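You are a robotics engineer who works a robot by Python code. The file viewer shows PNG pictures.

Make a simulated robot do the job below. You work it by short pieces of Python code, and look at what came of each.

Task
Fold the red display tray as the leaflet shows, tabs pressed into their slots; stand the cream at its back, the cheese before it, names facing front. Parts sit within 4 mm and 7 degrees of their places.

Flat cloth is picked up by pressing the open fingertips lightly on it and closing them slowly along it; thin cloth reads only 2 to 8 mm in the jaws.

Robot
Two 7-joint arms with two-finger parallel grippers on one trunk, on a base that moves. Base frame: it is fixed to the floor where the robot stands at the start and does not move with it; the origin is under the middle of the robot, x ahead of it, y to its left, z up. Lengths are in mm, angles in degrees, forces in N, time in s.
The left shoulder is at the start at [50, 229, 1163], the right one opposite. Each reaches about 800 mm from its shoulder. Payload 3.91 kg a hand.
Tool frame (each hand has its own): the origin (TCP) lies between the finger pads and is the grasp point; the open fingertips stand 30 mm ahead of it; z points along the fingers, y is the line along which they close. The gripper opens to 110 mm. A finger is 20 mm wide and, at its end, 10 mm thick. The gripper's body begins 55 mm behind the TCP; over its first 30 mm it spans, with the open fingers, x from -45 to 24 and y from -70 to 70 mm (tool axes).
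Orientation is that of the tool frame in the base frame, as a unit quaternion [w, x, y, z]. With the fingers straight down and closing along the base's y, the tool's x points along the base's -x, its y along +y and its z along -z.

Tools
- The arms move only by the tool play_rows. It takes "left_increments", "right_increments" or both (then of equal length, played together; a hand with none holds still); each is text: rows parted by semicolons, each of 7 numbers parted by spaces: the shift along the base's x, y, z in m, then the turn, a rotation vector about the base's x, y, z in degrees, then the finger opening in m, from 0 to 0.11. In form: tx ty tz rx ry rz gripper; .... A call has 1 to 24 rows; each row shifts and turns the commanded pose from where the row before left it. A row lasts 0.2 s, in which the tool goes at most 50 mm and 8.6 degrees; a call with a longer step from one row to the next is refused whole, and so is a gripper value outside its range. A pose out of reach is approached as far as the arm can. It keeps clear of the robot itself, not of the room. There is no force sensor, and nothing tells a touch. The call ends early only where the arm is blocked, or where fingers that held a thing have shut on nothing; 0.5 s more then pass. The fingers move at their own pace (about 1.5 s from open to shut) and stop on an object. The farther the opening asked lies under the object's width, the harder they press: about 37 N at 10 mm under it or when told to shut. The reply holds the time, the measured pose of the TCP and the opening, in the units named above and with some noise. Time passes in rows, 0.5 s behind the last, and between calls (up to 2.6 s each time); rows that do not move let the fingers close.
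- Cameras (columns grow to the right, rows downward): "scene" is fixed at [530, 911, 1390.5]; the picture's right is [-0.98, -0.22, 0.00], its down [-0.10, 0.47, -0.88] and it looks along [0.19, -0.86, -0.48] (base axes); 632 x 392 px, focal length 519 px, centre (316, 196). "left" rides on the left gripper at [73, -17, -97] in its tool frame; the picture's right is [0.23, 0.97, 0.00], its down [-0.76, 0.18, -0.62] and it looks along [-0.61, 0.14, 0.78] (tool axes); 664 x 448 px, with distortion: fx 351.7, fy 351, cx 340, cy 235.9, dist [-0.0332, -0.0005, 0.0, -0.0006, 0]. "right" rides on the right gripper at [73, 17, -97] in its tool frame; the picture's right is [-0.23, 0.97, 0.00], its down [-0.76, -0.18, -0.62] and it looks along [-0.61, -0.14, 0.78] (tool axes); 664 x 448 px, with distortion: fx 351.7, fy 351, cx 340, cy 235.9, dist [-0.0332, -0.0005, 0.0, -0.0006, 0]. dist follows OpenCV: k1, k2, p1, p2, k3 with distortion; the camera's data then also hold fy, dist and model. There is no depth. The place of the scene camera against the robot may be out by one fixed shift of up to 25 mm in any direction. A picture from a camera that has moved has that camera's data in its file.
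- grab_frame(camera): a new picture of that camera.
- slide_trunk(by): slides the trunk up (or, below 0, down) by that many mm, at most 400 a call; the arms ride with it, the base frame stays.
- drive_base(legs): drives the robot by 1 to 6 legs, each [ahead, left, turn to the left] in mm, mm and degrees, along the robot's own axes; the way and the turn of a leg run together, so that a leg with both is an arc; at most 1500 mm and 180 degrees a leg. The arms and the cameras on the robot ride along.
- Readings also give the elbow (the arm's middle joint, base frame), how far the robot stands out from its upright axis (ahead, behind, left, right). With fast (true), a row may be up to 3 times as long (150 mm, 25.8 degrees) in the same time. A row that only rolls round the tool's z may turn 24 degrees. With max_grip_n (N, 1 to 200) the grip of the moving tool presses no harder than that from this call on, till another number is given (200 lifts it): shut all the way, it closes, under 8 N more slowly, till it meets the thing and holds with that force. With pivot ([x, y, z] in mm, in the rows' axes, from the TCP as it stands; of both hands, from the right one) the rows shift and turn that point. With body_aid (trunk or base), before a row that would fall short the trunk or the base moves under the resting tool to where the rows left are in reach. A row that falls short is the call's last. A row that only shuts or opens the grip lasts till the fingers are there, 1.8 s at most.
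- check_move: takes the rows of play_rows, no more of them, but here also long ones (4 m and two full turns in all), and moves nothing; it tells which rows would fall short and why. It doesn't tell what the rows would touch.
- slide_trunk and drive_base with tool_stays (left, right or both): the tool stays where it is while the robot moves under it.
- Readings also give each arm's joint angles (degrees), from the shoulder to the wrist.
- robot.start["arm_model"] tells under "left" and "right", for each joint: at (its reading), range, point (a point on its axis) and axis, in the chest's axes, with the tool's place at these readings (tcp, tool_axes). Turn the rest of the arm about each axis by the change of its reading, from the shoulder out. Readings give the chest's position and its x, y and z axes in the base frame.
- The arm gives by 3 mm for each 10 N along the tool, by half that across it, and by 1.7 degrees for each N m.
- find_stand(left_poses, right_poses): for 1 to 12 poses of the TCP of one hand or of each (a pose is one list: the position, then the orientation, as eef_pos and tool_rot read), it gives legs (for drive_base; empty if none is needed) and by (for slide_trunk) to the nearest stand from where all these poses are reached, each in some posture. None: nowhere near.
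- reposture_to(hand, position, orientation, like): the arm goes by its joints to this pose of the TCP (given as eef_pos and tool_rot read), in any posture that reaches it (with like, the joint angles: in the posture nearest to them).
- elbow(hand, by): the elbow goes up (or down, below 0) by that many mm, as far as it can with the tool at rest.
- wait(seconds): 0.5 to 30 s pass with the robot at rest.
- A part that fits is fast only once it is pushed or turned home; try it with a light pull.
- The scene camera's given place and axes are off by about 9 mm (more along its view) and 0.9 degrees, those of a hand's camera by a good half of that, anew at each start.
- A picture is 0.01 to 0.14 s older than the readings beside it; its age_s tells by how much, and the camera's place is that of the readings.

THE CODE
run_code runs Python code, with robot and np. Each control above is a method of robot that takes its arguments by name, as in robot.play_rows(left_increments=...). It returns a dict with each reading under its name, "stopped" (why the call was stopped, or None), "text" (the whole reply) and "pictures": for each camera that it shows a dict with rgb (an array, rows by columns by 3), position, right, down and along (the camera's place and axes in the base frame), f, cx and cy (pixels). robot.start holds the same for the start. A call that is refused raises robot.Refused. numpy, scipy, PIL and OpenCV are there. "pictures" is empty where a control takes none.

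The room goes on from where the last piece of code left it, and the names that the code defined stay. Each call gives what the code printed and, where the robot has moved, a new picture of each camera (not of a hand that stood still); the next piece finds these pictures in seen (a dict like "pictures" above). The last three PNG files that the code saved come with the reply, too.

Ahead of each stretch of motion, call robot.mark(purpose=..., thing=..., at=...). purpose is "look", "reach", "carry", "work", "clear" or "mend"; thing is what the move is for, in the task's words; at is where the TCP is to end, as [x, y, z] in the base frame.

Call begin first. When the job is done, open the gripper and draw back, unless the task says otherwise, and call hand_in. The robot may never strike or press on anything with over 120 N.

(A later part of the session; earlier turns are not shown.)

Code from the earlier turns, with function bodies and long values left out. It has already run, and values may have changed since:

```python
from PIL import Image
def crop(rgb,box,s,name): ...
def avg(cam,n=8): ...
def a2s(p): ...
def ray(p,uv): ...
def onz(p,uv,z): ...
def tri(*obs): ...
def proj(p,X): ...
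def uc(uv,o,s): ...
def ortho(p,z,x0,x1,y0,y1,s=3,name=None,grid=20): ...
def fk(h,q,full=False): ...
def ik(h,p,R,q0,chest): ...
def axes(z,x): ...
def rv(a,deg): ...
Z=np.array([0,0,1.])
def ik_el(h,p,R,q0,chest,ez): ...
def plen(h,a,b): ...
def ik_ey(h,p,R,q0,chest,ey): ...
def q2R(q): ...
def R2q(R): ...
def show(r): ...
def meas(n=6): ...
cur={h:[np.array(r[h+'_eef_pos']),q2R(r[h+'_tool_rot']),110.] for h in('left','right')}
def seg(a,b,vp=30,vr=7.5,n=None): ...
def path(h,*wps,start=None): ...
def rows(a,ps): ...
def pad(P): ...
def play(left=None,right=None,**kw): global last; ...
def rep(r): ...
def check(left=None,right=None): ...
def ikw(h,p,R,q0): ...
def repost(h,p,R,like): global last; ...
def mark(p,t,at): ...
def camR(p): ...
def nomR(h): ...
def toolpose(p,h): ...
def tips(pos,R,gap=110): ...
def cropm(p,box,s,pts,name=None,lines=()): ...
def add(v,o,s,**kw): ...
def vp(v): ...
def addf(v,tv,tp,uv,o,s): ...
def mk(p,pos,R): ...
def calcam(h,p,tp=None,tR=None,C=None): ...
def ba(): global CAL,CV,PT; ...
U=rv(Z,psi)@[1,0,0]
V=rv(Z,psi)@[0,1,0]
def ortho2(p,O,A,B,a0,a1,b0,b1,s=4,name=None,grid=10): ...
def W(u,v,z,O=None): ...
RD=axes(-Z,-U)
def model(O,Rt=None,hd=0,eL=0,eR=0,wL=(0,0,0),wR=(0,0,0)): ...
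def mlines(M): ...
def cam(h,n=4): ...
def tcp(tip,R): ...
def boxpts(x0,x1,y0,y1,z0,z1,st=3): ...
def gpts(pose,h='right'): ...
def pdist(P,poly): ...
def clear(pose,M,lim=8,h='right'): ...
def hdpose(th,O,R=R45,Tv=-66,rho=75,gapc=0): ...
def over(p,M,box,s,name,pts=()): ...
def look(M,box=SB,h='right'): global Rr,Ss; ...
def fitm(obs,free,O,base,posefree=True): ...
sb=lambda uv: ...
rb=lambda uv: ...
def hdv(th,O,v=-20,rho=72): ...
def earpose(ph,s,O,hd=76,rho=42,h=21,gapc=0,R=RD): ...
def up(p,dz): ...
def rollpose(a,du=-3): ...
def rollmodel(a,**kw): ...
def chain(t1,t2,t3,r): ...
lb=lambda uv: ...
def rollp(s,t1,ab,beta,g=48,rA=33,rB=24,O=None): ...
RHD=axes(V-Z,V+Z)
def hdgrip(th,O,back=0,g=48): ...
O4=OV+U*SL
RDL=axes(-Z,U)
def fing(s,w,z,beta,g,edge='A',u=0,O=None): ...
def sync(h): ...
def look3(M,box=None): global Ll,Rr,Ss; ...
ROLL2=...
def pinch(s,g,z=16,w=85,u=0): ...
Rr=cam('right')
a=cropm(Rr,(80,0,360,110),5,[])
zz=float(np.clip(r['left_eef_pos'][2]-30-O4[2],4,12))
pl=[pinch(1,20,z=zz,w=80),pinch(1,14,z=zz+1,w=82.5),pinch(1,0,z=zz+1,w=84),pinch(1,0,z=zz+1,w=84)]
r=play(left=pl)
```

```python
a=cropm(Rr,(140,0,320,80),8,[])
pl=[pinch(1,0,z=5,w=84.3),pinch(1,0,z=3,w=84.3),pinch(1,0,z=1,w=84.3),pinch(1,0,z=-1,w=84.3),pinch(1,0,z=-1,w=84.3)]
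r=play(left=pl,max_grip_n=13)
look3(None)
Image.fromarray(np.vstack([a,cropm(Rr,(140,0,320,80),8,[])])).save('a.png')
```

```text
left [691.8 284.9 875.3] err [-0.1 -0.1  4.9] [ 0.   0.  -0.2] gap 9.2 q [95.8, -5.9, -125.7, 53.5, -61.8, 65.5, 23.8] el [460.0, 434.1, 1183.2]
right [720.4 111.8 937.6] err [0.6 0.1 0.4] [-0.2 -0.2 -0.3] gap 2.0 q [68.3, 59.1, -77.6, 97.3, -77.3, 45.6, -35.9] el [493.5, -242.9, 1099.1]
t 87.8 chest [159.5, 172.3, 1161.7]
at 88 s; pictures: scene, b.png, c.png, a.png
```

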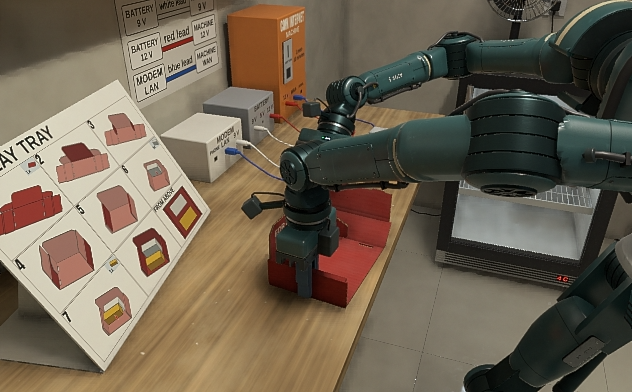

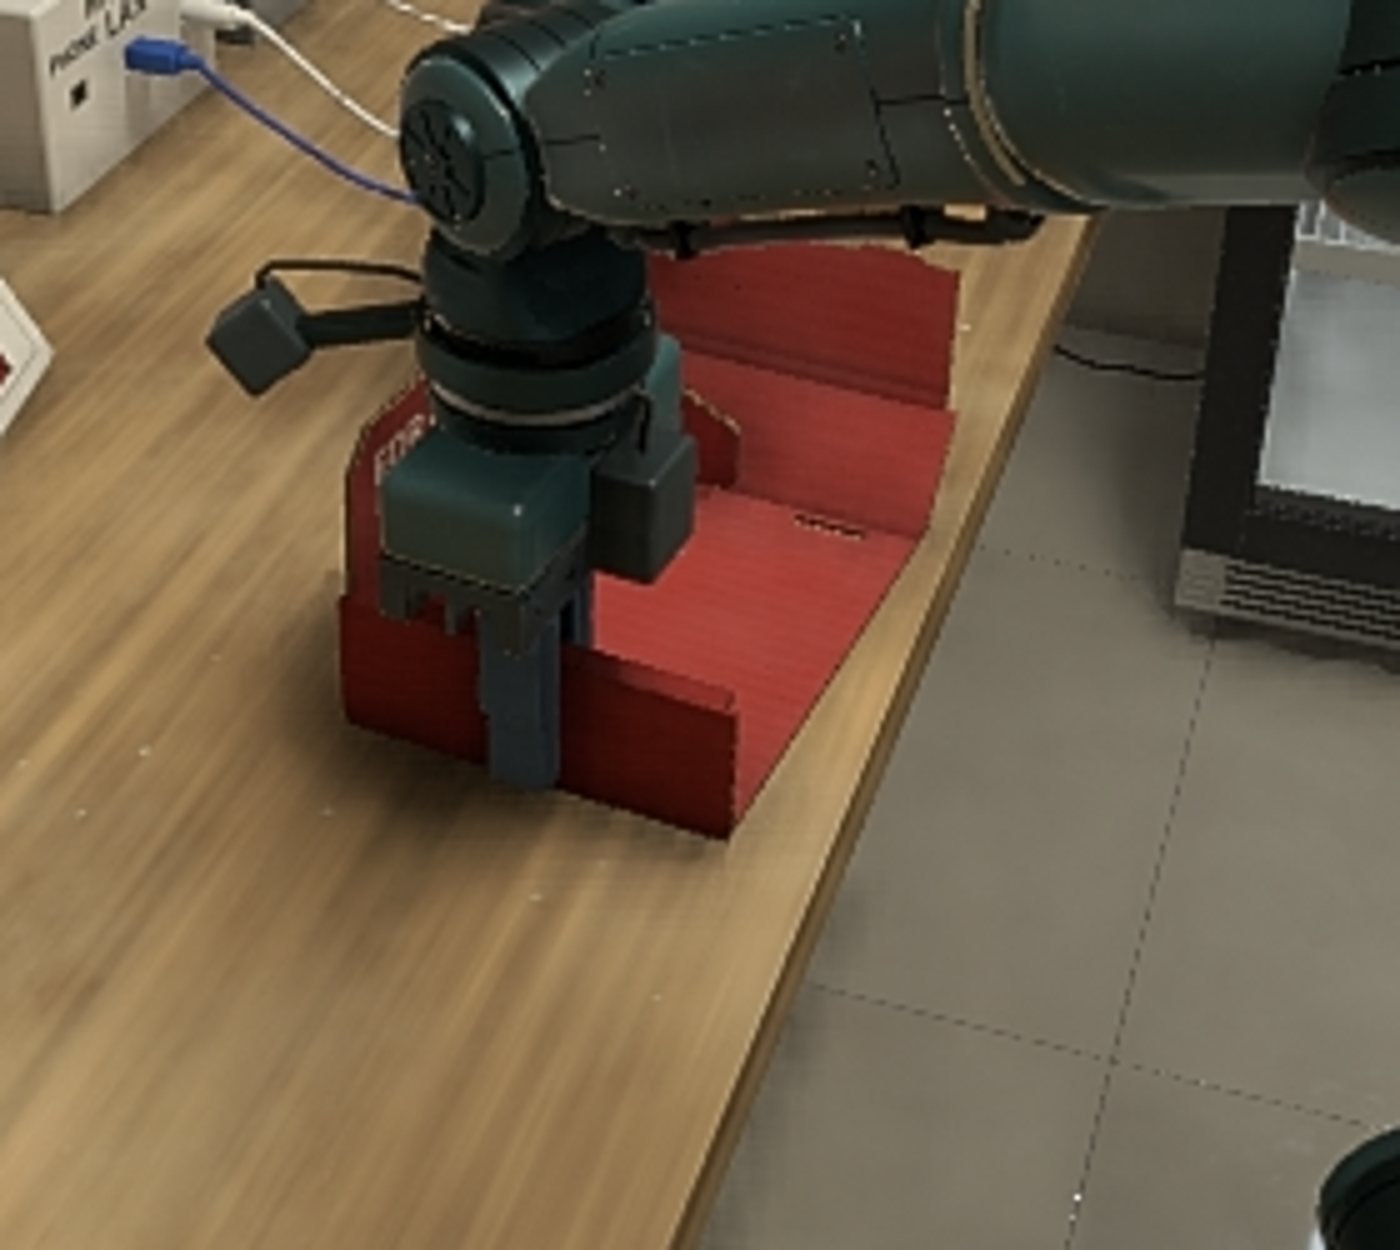

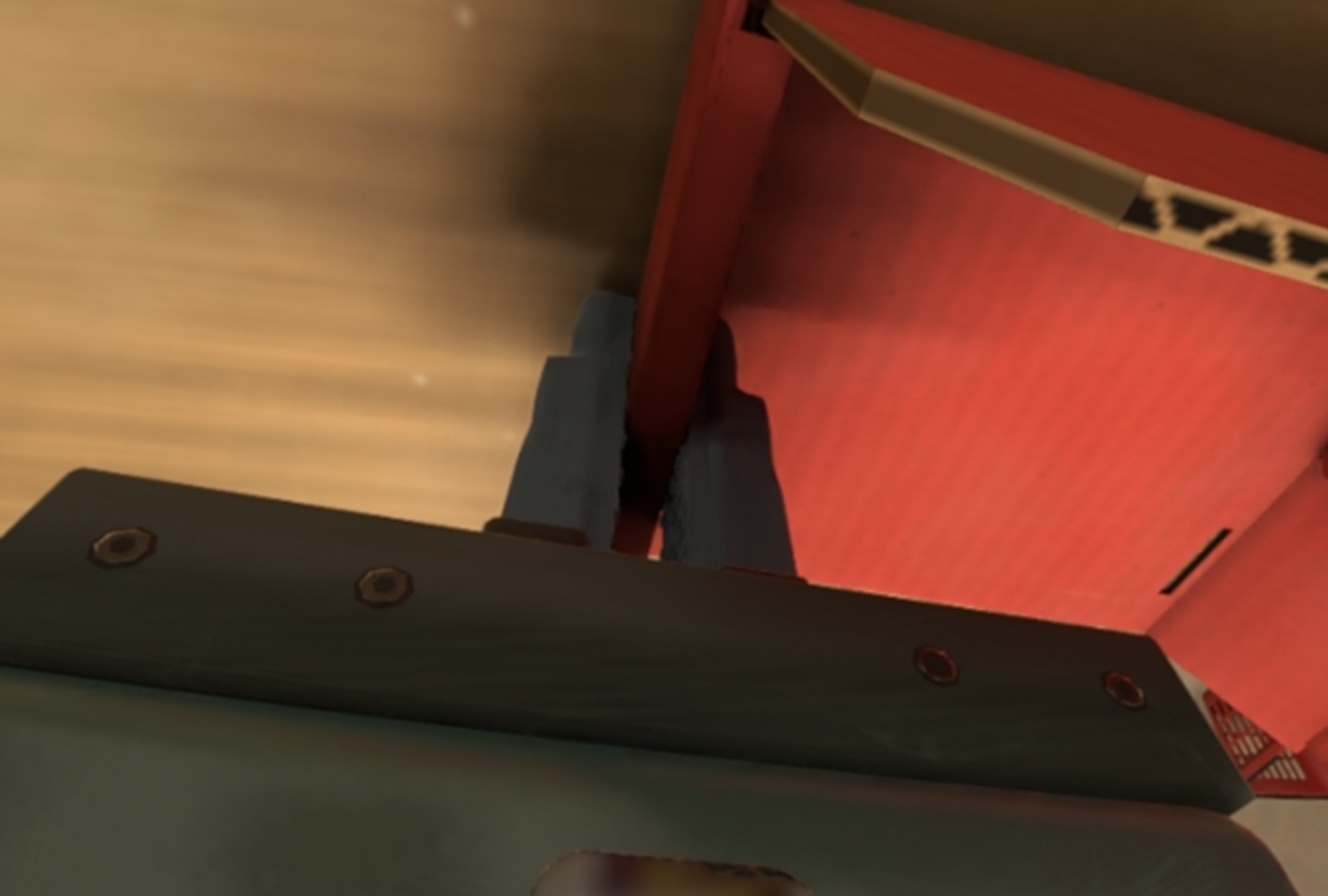

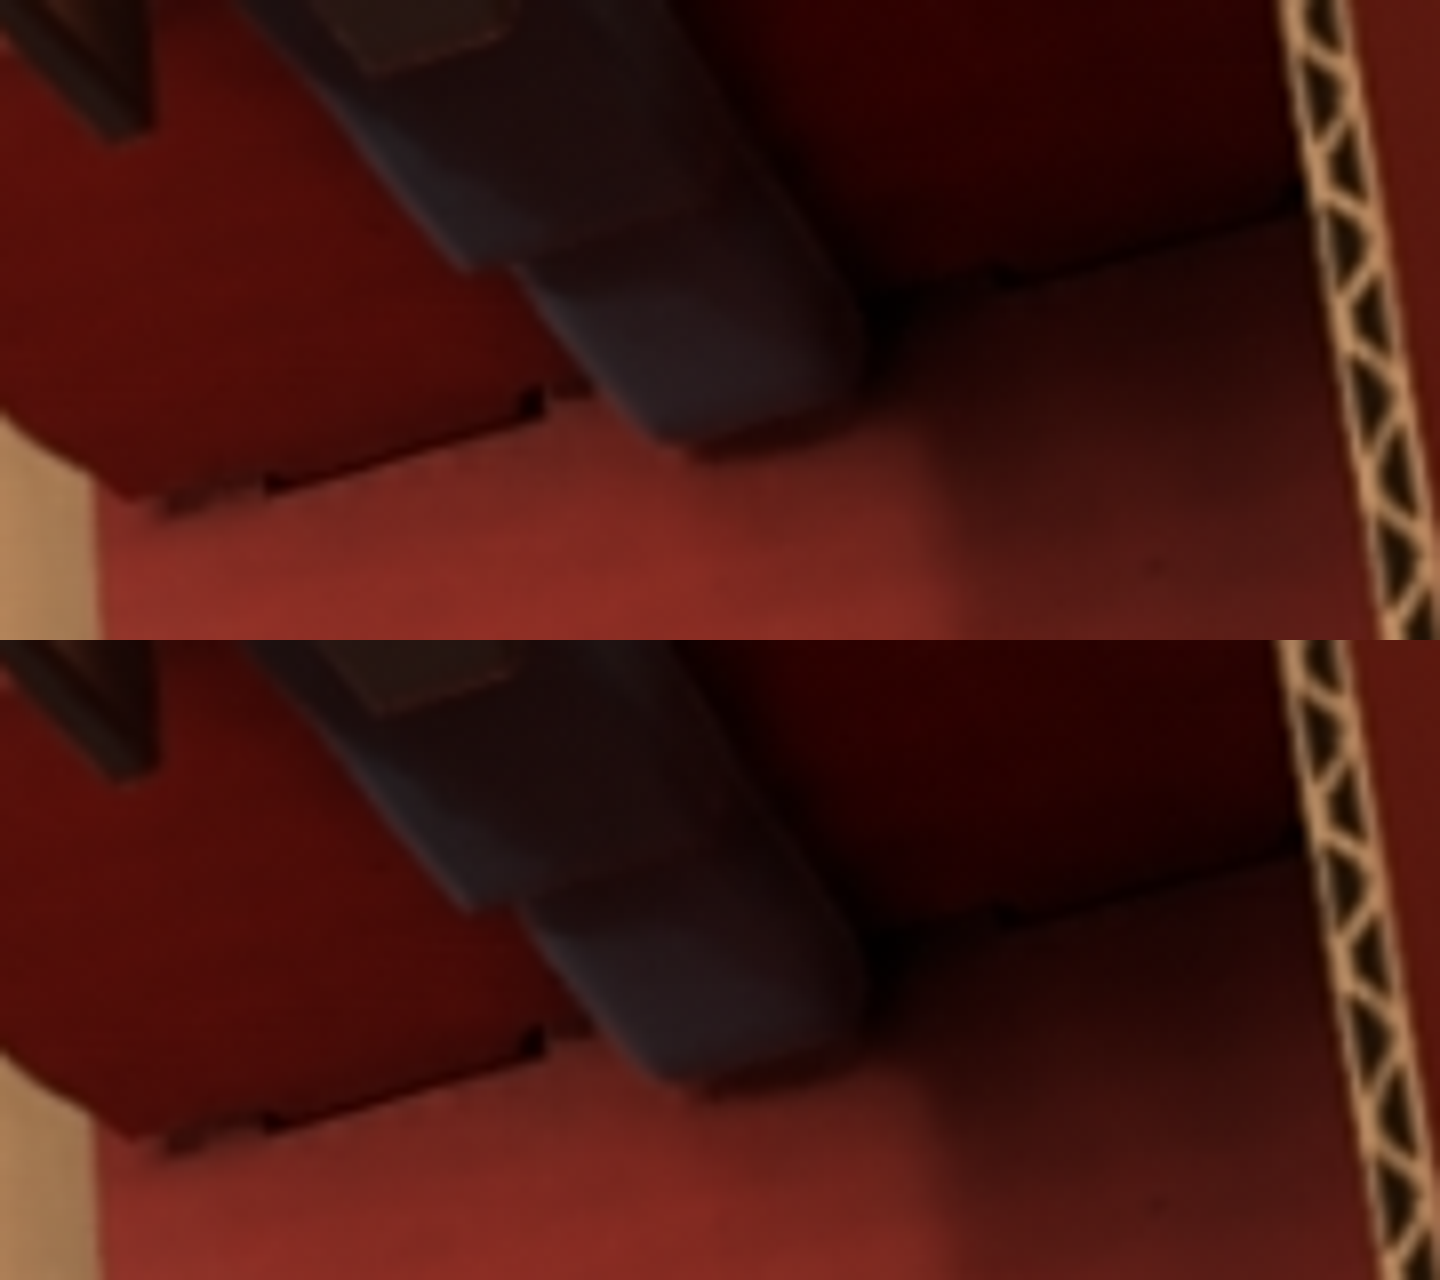

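```python
a=cropm(Rr,(140,0,320,80),8,[])
pl=[pinch(1,16,z=0,w=84.3),pinch(1,16,z=2,w=84.3),pinch(1,16,z=5,w=84.3)]
r=play(left=pl,max_grip_n=200)
look3(None)
Image.fromarray(np.vstack([a,cropm(Rr,(140,0,320,80),8,[])])).save('a.png')
```

```text
left [692.7 284.1 876.4] err [ 0.8 -0.9  0. ] [ 0.   0.  -0.2] gap 15.9 q [95.9, -5.9, -125.7, 53.7, -61.8, 65.5, 24.0] el [462.1, 438.6, 1182.1]
right [720.3 111.7 937.7] err [0.5 0.  0.5] [ 0.1  0.  -0. ] gap 2.0 q [68.3, 59.1, -77.5, 97.3, -76.9, 45.8, -36.0] el [493.5, -242.9, 1099.1]
t 88.8 chest [160.6, 172.0, 1161.4]
at 89 s; pictures: scene, left, b.png, c.png, a.png
```

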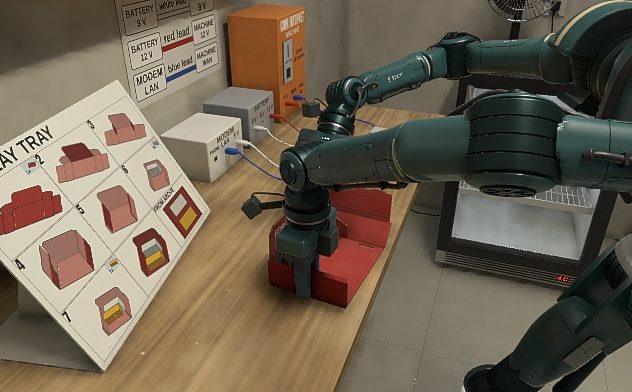

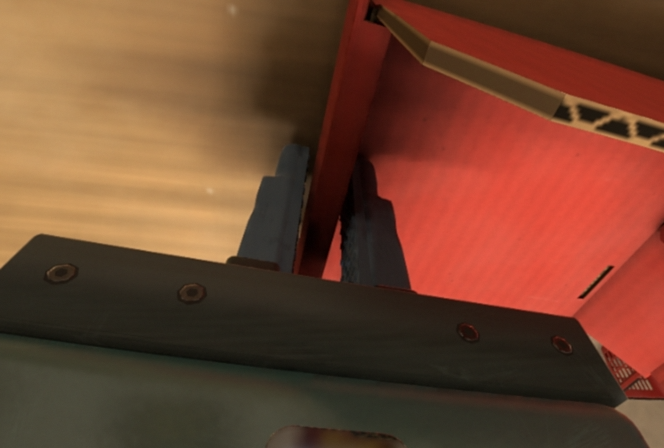

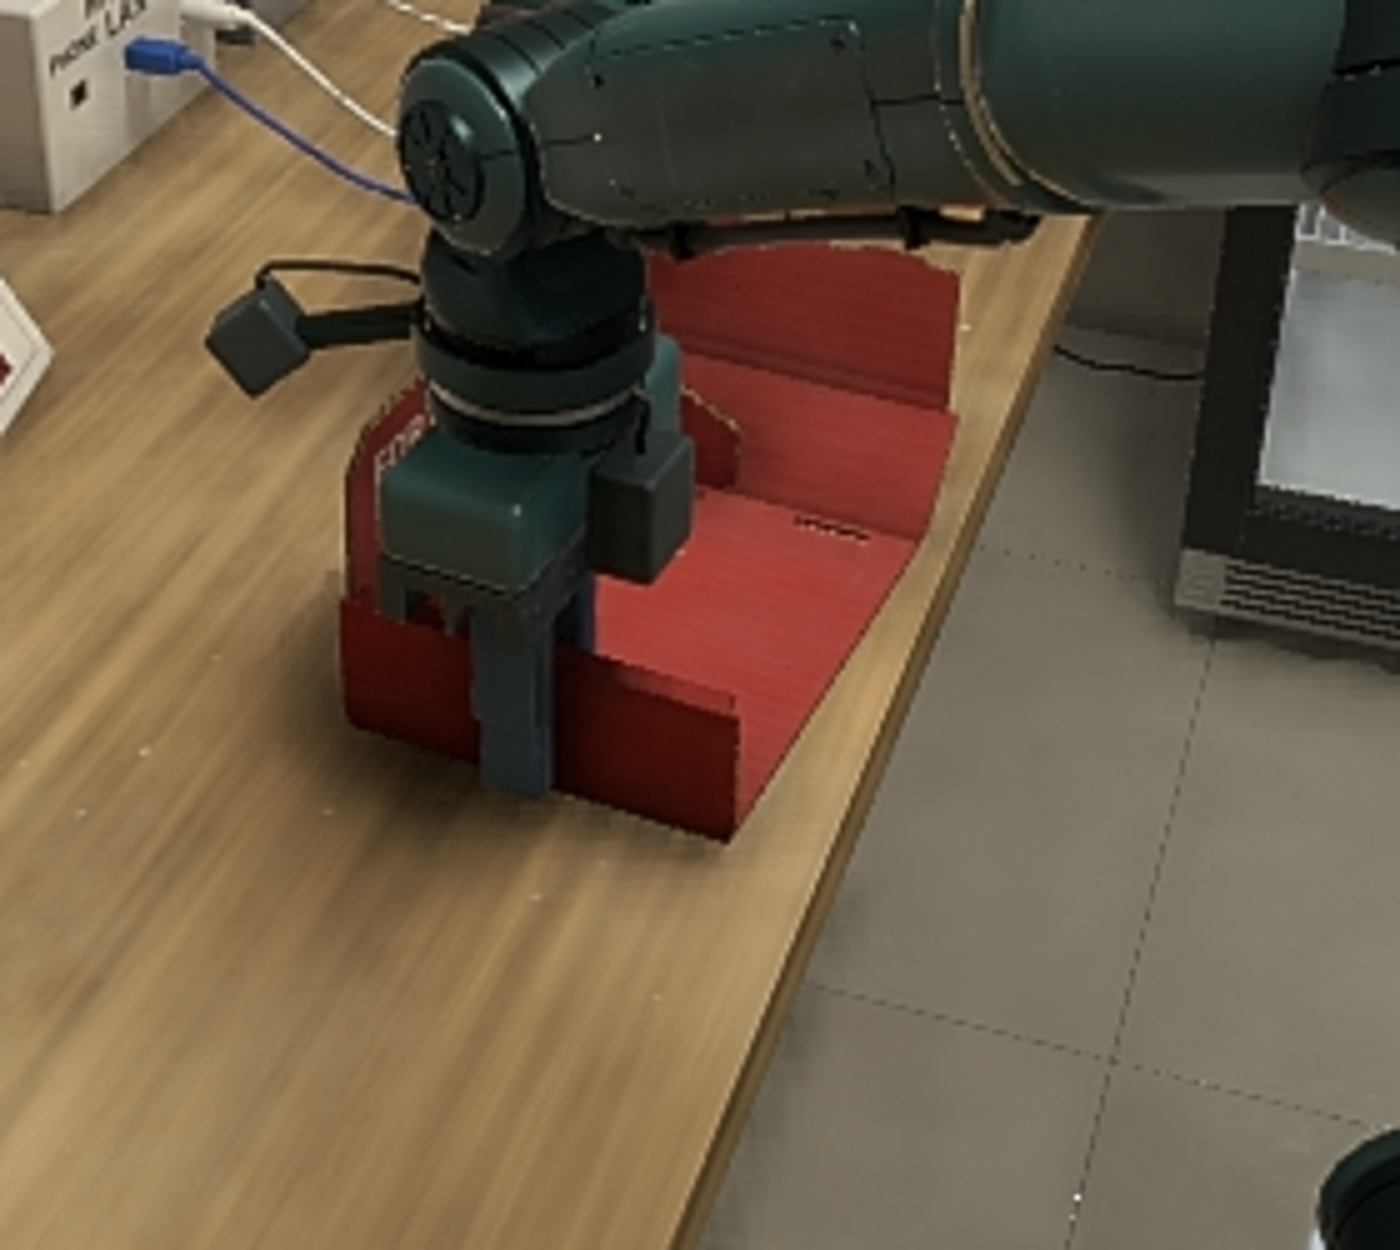

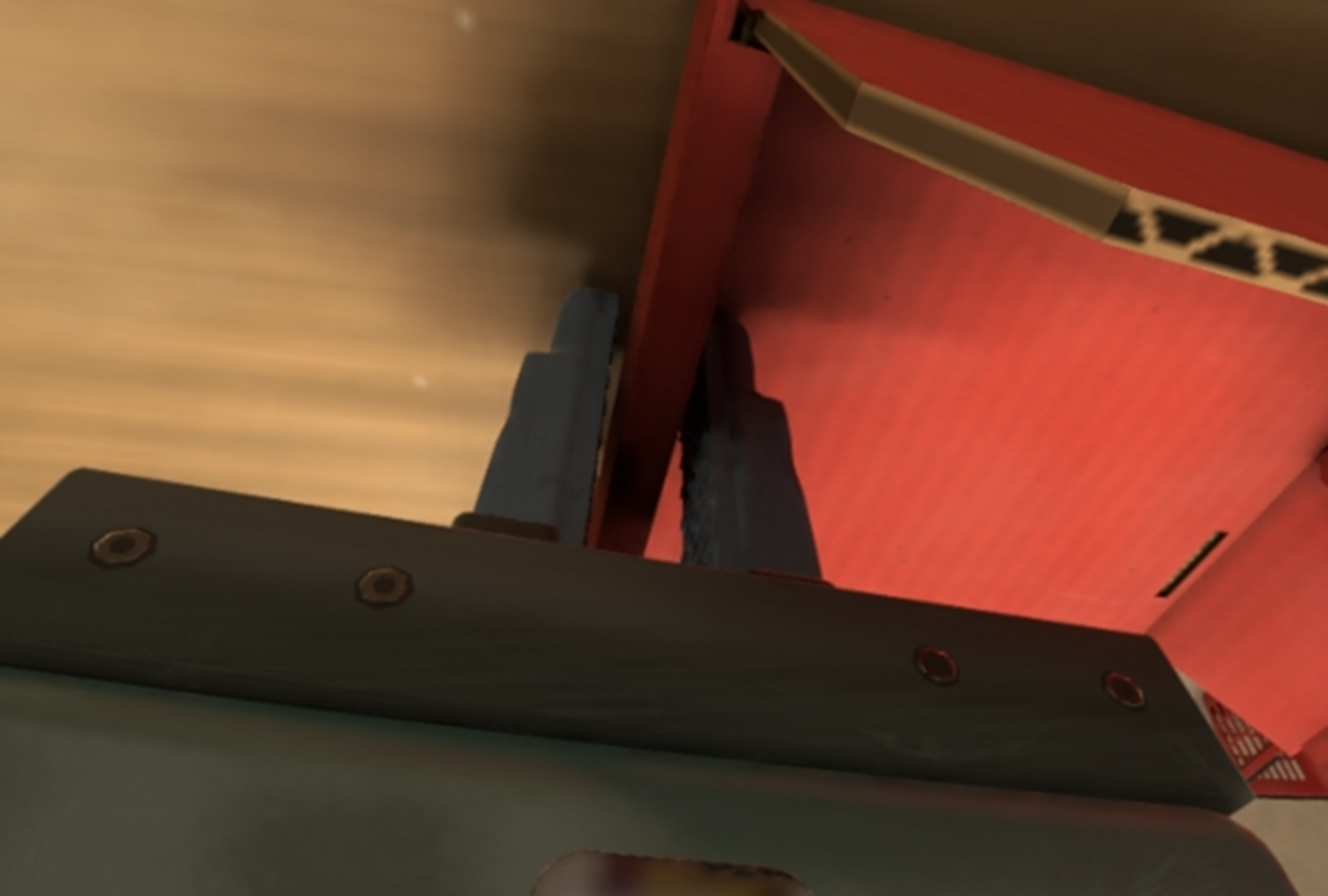

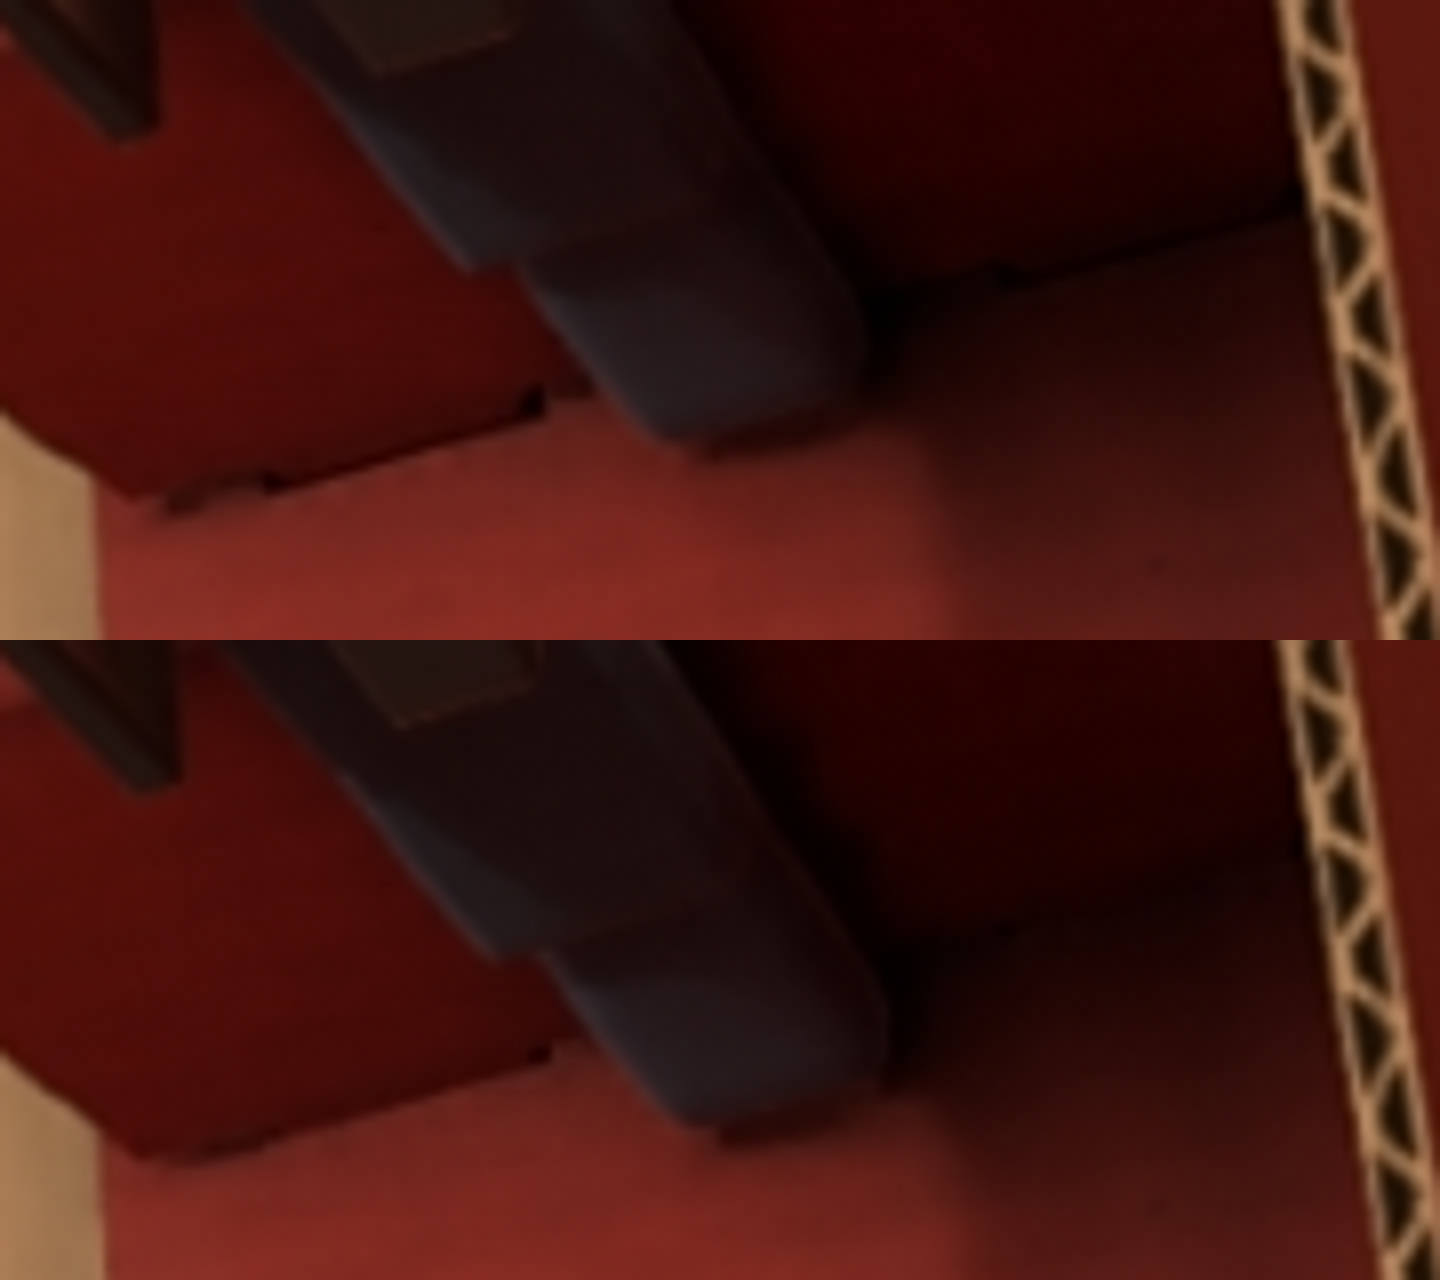

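```python
pl=[pinch(1,0,z=5,w=84.5)]
r0=cur['right']
pr=path('right',(None,None,14,dict(n=2)),(r0[0]-RHD[:,2]*42+U*8,None,20,dict(n=2)))
n=12;mid=seg(pr[-1],fing(-1,156,80,25,40),n=n)
for k,m in enumerate(mid):
    s_=(k+1)/n;m[0]=m[0]+(Z*30-V*16)*np.sin(np.pi*s_)
pr+=mid
MM=model(O4,hd=87,eR=86,eL=90,wL=(90,88,92),wR=(50,14,13))
for b in pr: print(clear(b,MM,10))
check(pl,pr)
mark("reach","right side wall of the red display tray",pr[-1][0])
r=play(pl,pr)
look3(MM)
```

```text
{'f+/hd': -0.7, 'f-/hd': 9.9}
{'f+/hd': -0.7, 'f-/hd': 9.9}
{'f+/hd': 6.3, 'f-/hd': 9.6}
{}
{}
{}
{}
{}
{}
{}
{}
{}
{}
{}
{}
{}
every row is in reach
left [692.5 285.5 876.3] err [ 0.6  0.3 -0.1] [ 0.   0.  -0.2] gap 8.6 q [95.9, -5.7, -125.7, 53.9, -61.8, 65.4, 24.0] el [457.9, 438.2, 1182.7]
right [631.1  12.1 935.8] err [ 0.4  0.5 -0.1] [0.  0.1 0. ] gap 40.1 q [68.5, 76.1, -76.3, 117.3, -87.6, 62.9, -114.7] el [428.4, -302.7, 1131.2]
t 92.6 chest [160.7, 172.0, 1161.9]
at 93 s; pictures: scene, right, left, a.png, b.png, c.png
```

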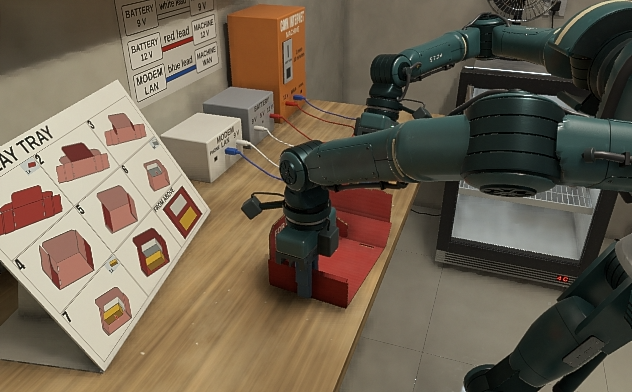

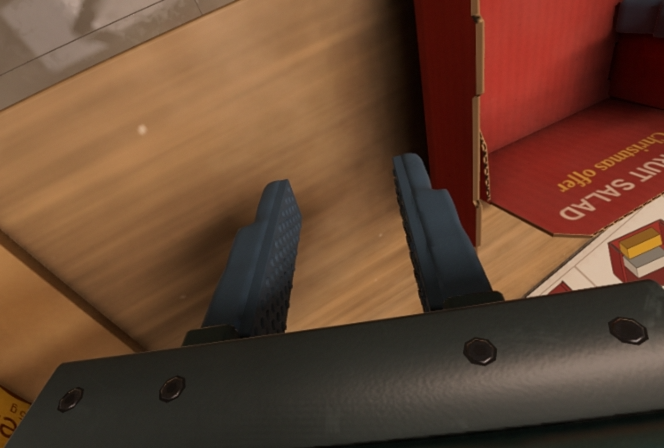

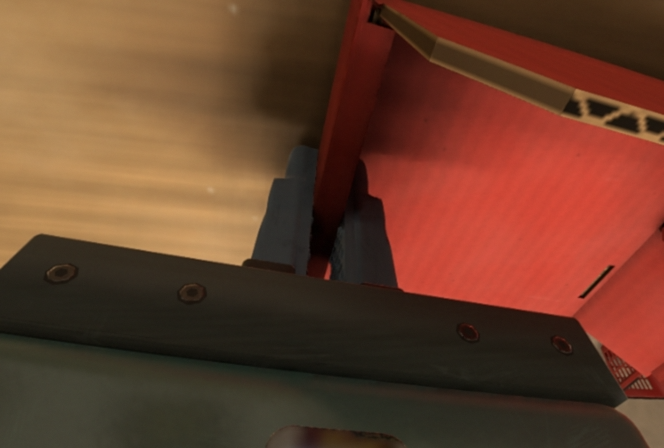

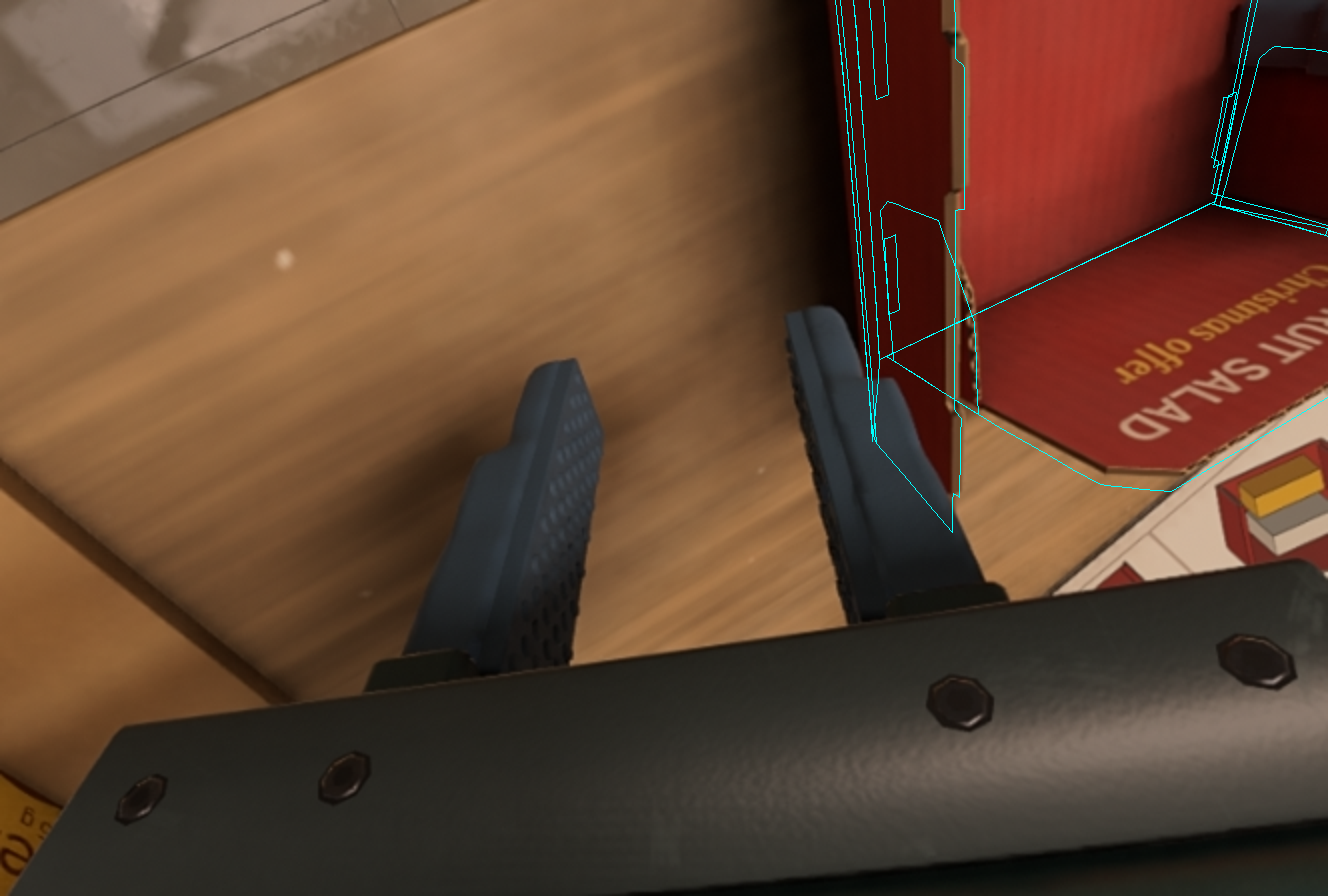

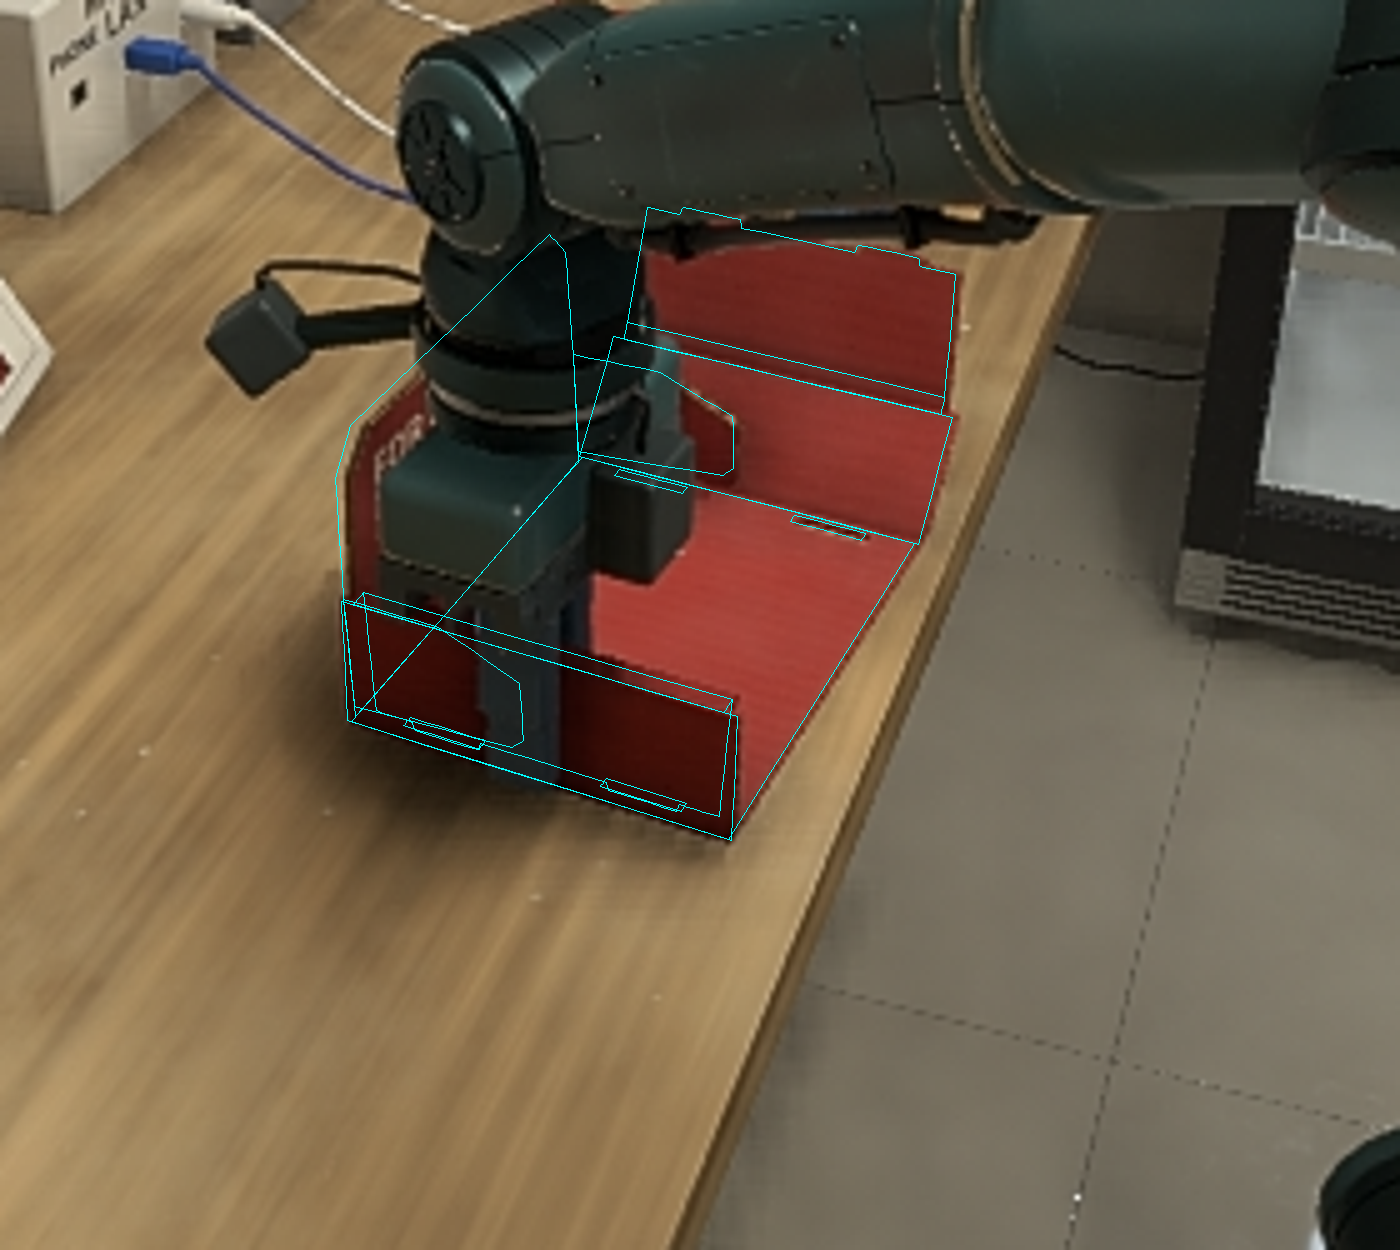

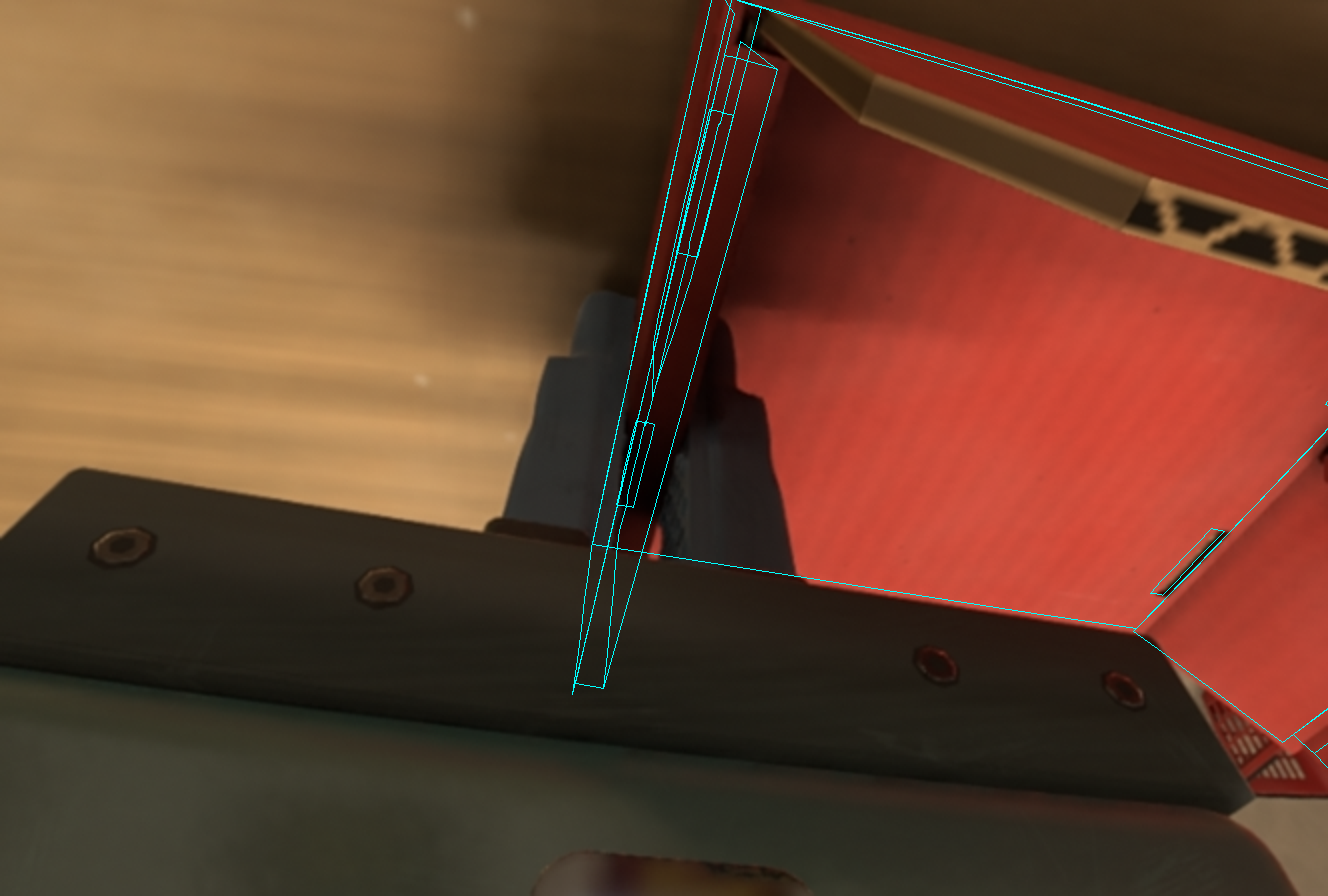

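```python
O4L=O4.copy();O4=O4-V*1.0-U*1.0
g=40
pr=[rollp(-1,*a,g=g,rA=36,rB=27) for a in [(50,77,25),(60,89,25),(70,101,25),(80,113,25),(88,125,25),(92,137,25),(92,148,25)]]
pr2=[rollp(-1,a,b,c,g=d,rA=36,rB=e) for a,b,c,d,e in ROLL2]
pr3=[pinch(-1,27,z=15,w=78.5),pinch(-1,27,z=9,w=78),pinch(-1,27,z=4,w=78)]
check(right=pr+pr2+pr3)
mark("work","right side wall of the red display tray",W(0,-85,35,O4))
r=play(right=pr)
look3(model(O4,hd=90,eR=90,eL=90,wL=(90,88,92),wR=(92,28,28)))
```

```text
every row is in reach
left [692.3 285.5 876.2] err [ 0.4  0.3 -0.2] [ 0.   0.  -0.2] gap 8.6 q [96.0, -5.7, -125.7, 54.1, -61.9, 65.3, 24.0] el [457.9, 438.2, 1182.7]
right [652.  109.6 930. ] err [ 0.2 -1.1  0.6] [ 0.   0.3 -0.3] gap 40.3 q [70.2, 57.5, -76.8, 110.9, -96.1, 65.8, -101.5] el [498.0, -239.5, 1107.0]
t 94.3 chest [160.8, 172.1, 1161.9]
at 94 s; pictures: scene, right, a.png, b.png, c.png
```

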